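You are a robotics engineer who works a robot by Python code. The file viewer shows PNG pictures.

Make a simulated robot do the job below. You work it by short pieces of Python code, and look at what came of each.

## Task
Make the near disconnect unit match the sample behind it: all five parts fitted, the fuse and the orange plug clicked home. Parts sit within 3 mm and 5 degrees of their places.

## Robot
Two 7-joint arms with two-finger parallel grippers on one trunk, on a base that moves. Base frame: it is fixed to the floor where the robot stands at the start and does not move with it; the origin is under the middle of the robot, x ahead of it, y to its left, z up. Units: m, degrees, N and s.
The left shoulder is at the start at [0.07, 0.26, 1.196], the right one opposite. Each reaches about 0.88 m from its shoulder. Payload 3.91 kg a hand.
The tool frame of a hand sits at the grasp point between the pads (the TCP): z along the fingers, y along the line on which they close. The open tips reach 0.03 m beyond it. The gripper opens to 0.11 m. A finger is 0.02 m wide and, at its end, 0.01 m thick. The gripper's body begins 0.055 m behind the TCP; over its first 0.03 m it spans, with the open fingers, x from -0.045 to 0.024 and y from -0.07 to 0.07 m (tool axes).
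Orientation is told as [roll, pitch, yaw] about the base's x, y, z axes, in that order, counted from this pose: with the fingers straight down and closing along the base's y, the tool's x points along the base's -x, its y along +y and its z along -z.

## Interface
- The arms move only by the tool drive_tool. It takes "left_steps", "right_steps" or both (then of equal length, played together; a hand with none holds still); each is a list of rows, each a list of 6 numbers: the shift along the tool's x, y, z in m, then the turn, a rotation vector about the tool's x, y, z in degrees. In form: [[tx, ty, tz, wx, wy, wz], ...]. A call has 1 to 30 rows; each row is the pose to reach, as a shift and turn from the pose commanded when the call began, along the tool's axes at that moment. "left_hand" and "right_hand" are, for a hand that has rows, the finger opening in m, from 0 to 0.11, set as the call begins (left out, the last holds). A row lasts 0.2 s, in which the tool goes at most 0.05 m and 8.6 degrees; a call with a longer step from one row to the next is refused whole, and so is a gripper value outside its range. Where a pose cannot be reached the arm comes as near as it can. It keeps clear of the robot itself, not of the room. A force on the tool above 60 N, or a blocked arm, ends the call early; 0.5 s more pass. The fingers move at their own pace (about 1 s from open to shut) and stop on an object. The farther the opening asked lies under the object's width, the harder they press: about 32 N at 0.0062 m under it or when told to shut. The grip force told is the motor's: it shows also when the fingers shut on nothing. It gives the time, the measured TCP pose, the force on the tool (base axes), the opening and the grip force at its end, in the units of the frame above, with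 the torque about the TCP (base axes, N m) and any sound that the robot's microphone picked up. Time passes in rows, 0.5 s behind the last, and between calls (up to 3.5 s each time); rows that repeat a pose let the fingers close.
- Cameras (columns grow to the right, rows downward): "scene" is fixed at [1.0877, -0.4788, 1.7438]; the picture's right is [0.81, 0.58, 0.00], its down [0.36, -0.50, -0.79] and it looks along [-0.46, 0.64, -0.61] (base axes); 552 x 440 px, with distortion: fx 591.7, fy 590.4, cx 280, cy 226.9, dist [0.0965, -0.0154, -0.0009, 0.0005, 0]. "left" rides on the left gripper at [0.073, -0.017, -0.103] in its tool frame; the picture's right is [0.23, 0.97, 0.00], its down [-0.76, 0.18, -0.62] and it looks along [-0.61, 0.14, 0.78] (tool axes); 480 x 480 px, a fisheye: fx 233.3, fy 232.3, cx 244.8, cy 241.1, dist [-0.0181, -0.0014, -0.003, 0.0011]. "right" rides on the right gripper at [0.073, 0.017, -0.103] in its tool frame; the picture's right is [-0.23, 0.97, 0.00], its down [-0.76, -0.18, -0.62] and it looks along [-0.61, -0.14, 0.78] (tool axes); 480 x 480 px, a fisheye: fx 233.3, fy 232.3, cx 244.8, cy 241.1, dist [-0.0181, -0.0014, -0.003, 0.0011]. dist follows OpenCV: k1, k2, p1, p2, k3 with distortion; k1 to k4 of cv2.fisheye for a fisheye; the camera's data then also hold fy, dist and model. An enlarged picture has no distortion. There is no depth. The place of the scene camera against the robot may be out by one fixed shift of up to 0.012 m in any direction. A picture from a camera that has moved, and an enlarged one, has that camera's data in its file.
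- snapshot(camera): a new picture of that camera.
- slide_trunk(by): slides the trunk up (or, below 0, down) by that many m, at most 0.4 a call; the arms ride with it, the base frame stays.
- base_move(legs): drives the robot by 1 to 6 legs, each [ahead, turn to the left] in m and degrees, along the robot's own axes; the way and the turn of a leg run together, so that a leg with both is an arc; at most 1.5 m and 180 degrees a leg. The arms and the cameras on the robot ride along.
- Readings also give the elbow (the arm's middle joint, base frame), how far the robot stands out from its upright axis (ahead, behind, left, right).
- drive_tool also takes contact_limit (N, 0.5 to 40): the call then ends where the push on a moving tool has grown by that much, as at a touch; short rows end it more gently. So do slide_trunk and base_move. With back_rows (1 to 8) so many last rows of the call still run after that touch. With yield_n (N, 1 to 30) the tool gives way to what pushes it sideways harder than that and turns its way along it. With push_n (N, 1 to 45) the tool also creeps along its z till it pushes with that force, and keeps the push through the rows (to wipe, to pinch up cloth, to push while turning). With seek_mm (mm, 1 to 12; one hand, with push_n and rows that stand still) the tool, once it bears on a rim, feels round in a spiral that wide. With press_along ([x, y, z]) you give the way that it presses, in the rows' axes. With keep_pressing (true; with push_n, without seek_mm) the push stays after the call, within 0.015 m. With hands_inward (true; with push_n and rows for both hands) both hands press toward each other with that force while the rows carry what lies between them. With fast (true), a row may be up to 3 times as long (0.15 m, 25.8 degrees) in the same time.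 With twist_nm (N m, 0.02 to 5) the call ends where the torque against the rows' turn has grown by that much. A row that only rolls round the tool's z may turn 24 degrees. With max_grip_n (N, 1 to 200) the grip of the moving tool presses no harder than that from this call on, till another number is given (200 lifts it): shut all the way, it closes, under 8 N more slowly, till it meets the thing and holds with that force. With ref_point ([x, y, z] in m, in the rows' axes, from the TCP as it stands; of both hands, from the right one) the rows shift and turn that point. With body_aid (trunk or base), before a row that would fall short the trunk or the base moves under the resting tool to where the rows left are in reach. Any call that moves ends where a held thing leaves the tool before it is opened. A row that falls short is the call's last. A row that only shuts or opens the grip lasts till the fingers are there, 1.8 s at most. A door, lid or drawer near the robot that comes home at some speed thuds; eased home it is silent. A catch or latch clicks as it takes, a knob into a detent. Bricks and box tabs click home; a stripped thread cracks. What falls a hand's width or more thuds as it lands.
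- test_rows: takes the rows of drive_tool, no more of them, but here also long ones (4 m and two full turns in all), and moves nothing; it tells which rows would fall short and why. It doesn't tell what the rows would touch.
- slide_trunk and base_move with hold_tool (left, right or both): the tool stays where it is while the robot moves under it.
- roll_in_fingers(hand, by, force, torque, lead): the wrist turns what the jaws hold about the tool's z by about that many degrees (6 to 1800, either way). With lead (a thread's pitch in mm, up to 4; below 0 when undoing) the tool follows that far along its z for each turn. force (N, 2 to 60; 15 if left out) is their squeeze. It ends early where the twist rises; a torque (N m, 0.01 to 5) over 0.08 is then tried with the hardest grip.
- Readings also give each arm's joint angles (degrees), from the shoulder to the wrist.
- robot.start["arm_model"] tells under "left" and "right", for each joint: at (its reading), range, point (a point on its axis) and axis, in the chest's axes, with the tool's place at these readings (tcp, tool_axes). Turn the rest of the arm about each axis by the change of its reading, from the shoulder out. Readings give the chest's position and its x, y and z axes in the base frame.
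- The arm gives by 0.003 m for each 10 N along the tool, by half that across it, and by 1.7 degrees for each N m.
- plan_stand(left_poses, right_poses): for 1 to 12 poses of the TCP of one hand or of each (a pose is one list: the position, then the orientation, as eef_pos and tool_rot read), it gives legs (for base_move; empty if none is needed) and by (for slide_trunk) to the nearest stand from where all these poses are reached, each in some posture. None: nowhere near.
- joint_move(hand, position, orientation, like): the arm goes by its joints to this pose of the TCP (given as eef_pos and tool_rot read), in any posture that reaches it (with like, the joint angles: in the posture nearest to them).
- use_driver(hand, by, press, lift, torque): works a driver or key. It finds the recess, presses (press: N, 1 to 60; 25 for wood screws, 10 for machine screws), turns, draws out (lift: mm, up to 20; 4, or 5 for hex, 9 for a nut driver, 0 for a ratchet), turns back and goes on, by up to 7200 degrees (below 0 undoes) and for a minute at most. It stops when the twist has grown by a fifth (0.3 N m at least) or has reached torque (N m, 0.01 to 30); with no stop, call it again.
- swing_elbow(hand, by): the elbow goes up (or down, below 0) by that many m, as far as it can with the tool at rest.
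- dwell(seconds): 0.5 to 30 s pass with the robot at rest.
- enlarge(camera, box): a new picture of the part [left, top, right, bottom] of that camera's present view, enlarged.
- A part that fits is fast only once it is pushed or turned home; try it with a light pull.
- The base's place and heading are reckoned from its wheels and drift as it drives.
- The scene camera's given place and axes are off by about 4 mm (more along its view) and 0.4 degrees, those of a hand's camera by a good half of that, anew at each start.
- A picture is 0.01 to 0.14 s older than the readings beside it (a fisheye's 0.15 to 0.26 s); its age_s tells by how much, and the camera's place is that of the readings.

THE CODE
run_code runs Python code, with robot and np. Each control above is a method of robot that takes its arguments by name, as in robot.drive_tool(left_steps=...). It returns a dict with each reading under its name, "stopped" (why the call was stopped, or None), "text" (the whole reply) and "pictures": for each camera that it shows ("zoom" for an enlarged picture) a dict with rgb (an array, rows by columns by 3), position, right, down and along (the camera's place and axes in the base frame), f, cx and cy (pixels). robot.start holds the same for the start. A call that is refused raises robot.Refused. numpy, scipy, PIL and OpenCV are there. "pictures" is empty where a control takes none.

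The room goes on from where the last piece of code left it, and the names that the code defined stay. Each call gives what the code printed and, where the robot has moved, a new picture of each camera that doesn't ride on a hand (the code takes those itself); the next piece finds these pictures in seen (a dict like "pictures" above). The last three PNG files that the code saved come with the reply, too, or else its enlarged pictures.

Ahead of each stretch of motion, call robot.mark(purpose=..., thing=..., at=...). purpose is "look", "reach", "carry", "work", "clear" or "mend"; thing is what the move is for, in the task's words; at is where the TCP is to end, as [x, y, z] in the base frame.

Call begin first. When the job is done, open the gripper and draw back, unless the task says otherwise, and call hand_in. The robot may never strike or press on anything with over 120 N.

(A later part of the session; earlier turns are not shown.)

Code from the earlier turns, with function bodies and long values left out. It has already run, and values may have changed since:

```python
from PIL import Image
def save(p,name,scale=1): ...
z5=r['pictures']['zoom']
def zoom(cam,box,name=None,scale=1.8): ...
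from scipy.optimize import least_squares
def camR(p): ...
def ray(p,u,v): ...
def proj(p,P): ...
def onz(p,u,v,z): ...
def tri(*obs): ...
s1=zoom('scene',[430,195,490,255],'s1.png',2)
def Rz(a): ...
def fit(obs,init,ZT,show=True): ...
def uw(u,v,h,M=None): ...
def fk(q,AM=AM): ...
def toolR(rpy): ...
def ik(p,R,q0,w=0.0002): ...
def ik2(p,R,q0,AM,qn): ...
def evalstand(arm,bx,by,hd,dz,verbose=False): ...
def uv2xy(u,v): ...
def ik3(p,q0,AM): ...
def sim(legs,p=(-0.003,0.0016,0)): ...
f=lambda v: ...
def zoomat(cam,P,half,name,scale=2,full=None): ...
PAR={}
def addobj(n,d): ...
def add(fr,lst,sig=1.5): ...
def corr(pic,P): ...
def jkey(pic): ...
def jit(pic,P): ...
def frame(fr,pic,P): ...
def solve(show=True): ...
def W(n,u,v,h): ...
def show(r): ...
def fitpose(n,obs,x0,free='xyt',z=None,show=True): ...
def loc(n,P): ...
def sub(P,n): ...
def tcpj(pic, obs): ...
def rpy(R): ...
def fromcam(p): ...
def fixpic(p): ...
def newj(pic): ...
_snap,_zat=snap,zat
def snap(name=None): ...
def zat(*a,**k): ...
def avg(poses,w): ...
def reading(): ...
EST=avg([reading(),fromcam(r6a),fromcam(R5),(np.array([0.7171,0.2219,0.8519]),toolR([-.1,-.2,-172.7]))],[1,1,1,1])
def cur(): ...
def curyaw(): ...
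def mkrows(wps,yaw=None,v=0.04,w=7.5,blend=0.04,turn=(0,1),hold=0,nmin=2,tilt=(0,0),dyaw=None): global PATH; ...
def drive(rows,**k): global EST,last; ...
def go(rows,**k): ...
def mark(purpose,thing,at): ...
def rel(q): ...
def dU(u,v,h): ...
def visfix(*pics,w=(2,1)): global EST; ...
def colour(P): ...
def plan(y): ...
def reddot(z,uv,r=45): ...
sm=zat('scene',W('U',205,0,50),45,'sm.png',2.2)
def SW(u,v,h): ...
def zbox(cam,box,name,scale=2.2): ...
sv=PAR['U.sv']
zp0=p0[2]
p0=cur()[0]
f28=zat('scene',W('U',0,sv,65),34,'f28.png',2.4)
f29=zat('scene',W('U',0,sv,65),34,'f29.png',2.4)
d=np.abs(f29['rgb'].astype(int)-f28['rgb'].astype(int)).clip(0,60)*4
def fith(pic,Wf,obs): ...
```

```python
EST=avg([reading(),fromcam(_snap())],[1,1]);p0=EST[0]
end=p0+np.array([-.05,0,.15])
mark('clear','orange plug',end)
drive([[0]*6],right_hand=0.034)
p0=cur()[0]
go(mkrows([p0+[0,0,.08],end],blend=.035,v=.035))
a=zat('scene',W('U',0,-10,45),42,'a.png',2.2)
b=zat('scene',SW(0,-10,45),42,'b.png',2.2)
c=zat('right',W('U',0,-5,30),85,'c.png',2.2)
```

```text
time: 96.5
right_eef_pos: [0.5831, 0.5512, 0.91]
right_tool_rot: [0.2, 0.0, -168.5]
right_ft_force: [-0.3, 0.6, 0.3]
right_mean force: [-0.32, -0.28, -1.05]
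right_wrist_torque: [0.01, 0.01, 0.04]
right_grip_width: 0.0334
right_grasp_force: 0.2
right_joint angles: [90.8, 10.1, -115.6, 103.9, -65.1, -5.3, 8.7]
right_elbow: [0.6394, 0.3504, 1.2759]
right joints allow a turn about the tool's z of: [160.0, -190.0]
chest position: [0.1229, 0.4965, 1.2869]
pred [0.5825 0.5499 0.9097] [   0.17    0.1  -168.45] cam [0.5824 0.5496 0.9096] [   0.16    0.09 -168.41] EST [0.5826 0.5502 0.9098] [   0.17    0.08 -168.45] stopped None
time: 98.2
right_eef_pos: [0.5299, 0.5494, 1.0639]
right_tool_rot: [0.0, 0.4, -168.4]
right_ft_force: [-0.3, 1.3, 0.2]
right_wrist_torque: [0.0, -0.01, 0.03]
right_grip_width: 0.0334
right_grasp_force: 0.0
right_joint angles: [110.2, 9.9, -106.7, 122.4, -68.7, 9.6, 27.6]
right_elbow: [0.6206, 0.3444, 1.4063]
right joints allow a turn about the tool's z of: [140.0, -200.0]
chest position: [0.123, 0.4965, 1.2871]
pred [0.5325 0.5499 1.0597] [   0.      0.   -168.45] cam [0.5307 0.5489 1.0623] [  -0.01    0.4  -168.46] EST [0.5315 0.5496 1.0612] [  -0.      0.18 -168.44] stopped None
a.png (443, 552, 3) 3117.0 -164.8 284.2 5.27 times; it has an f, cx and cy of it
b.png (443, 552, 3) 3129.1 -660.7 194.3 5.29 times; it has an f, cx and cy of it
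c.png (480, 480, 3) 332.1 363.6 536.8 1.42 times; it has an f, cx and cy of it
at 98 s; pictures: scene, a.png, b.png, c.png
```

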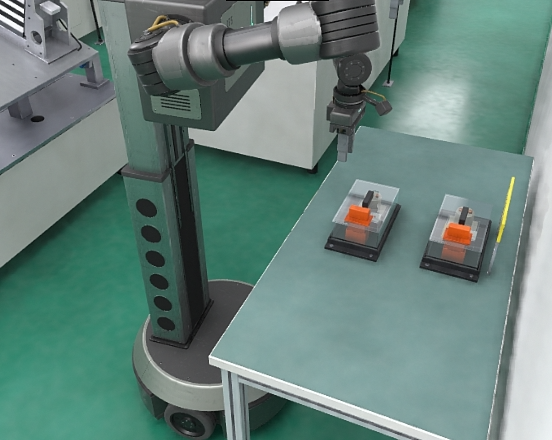

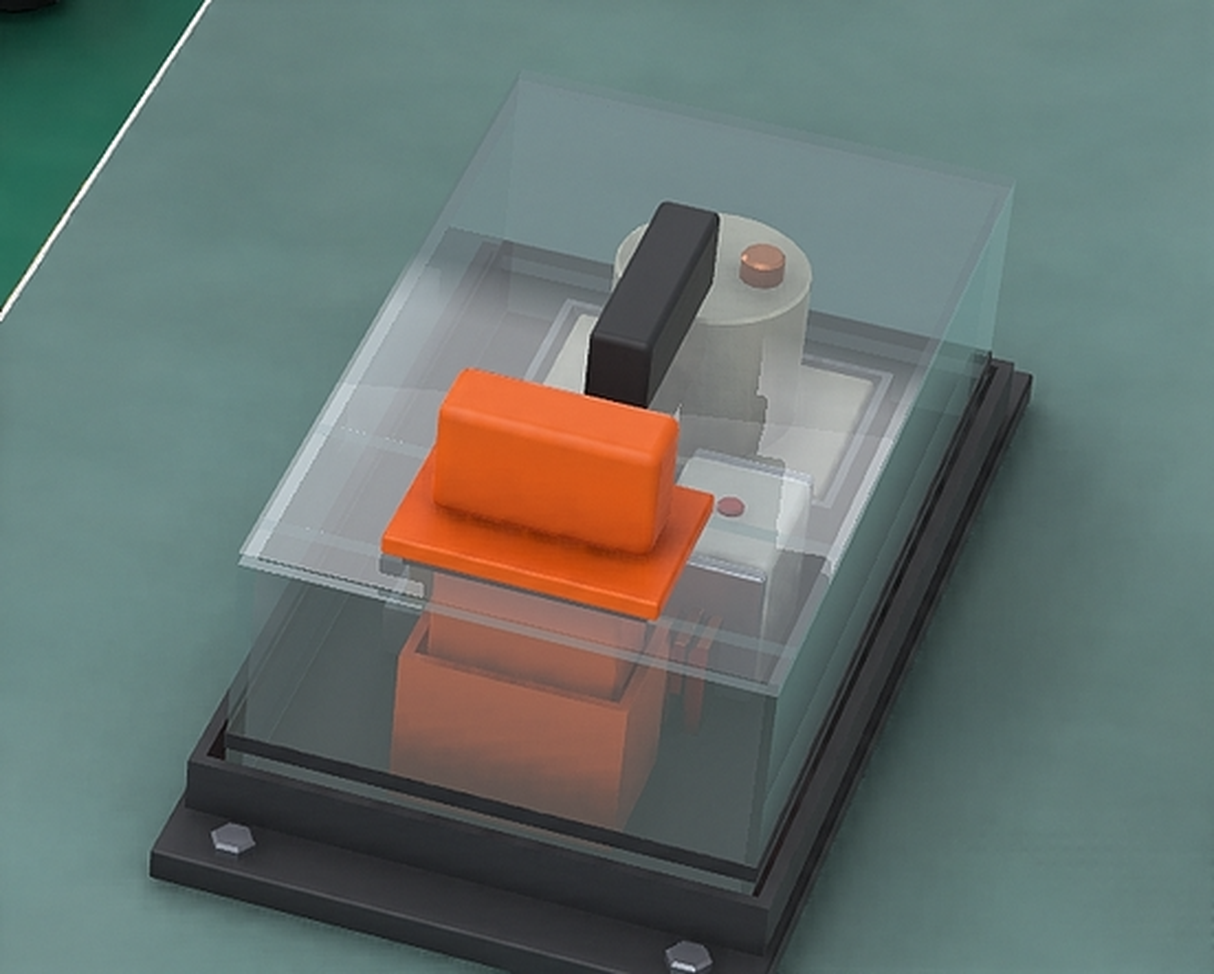

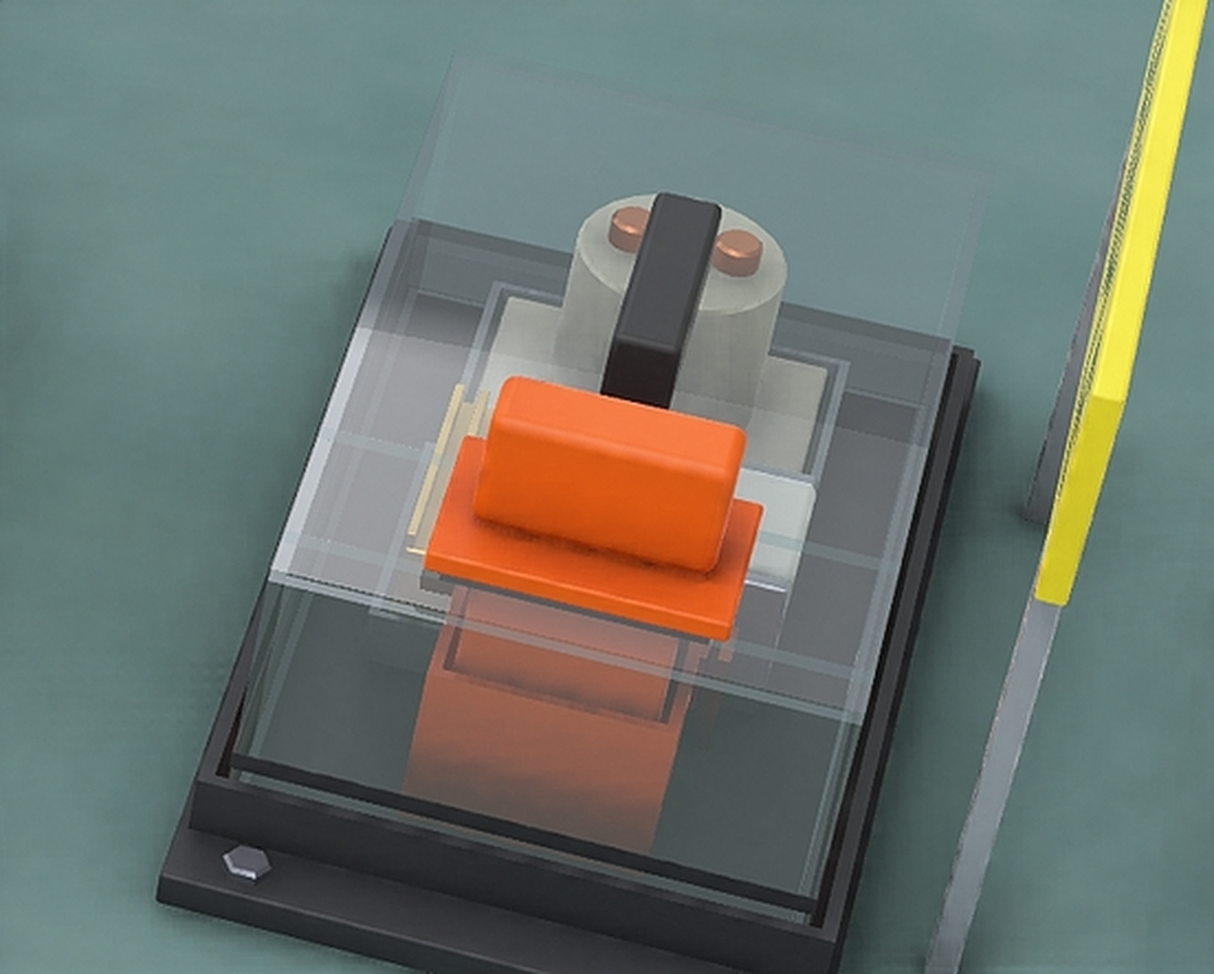

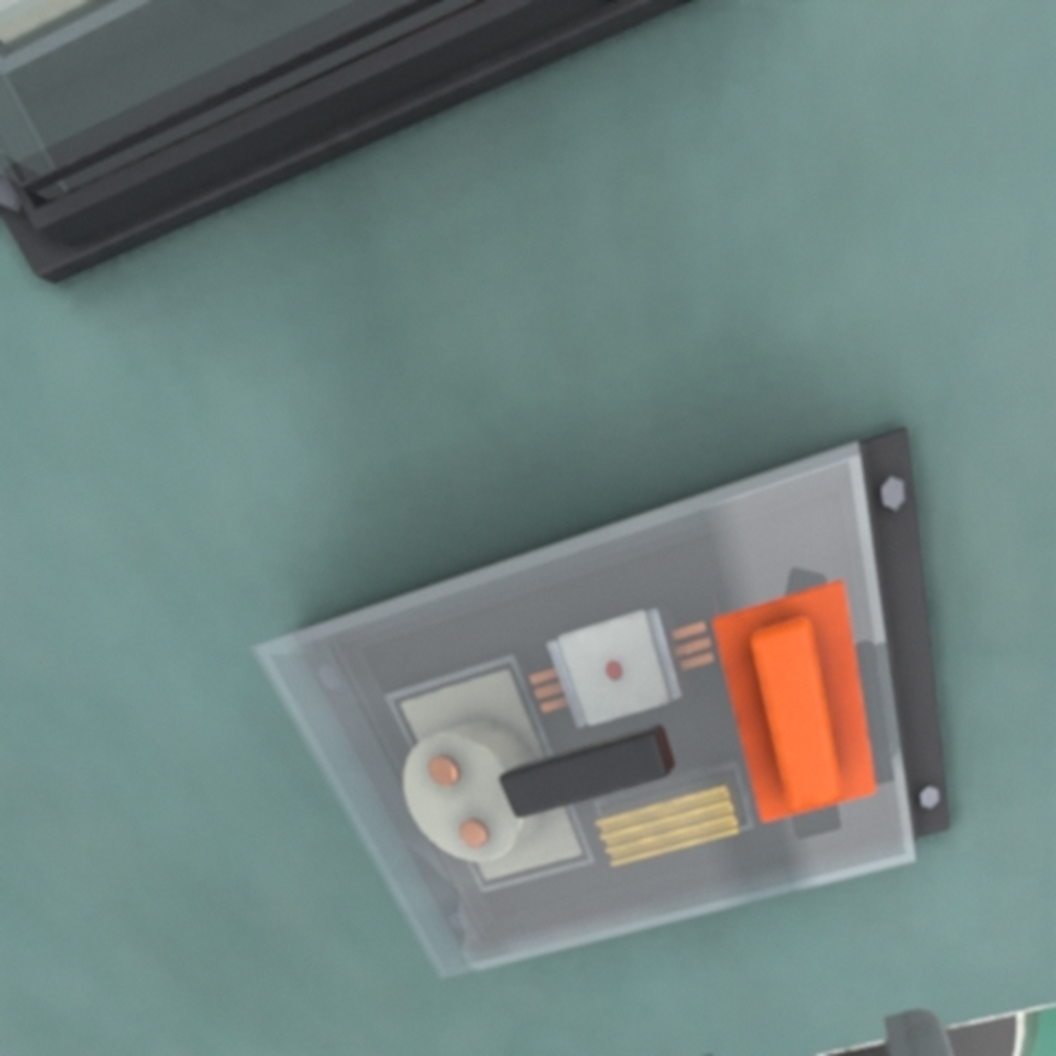

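```python
def fh(pic,Wf,obs):
    c=corr(pic,PAR)
    s=least_squares(lambda x:np.concatenate([proj(c,Wf(*(np.array(p)+[x[0],0,x[1]])))[0]-uv for p,uv in obs]),[0,7.5]);return s.x.round(1),s.fun.round(0)
UW=lambda u,v,h:W('U',u,v,h)
print('cover mine',fh(a,UW,[((-58.5,-100.3,17.3),(226,734)),((58.5,-100.3,17.3),(757,869)),((58.5,100.3,17.3),(991,351)),((-58.5,100.3,64),(520,70))]))
print('cover sample',fh(b,SW,[((-58.5,-100.3,17.3),(233,753)),((58.5,-100.3,17.3),(816,901)),((58.5,100.3,17.3),(953,339)),((-58.5,100.3,64),(455,51))]))
print('fuse mine',fh(a,UW,[((38.2,-25.6,34.1),(765,580))]),'sample',fh(b,SW,[((38.2,-25.6,34.1),(786,589))]))
print('stud mine',fh(a,UW,[((10.9,64.1,55.9),(763,257))]),'sample',fh(b,SW,[((10.9,64.1,55.9),(740,243))]))
```

```text
cover mine (array([0.8, 8.8]), array([-1., -2.,  1., -1.,  2.,  1., -2.,  3.]))
cover sample (array([0.5, 7.7]), array([-0.,  0.,  2., -1., -1.,  2., -2., -1.]))
fuse mine (array([0.4, 8.6]), array([-0.,  0.])) sample (array([0.2, 8.3]), array([ 0., -0.]))
stud mine (array([0.4, 6.8]), array([0., 0.])) sample (array([0.6, 6.9]), array([ 0., -0.]))
at 98 s; pictures: none, as the robot has not moved
```

Request:
hand_in()

```text
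Handed in.
```

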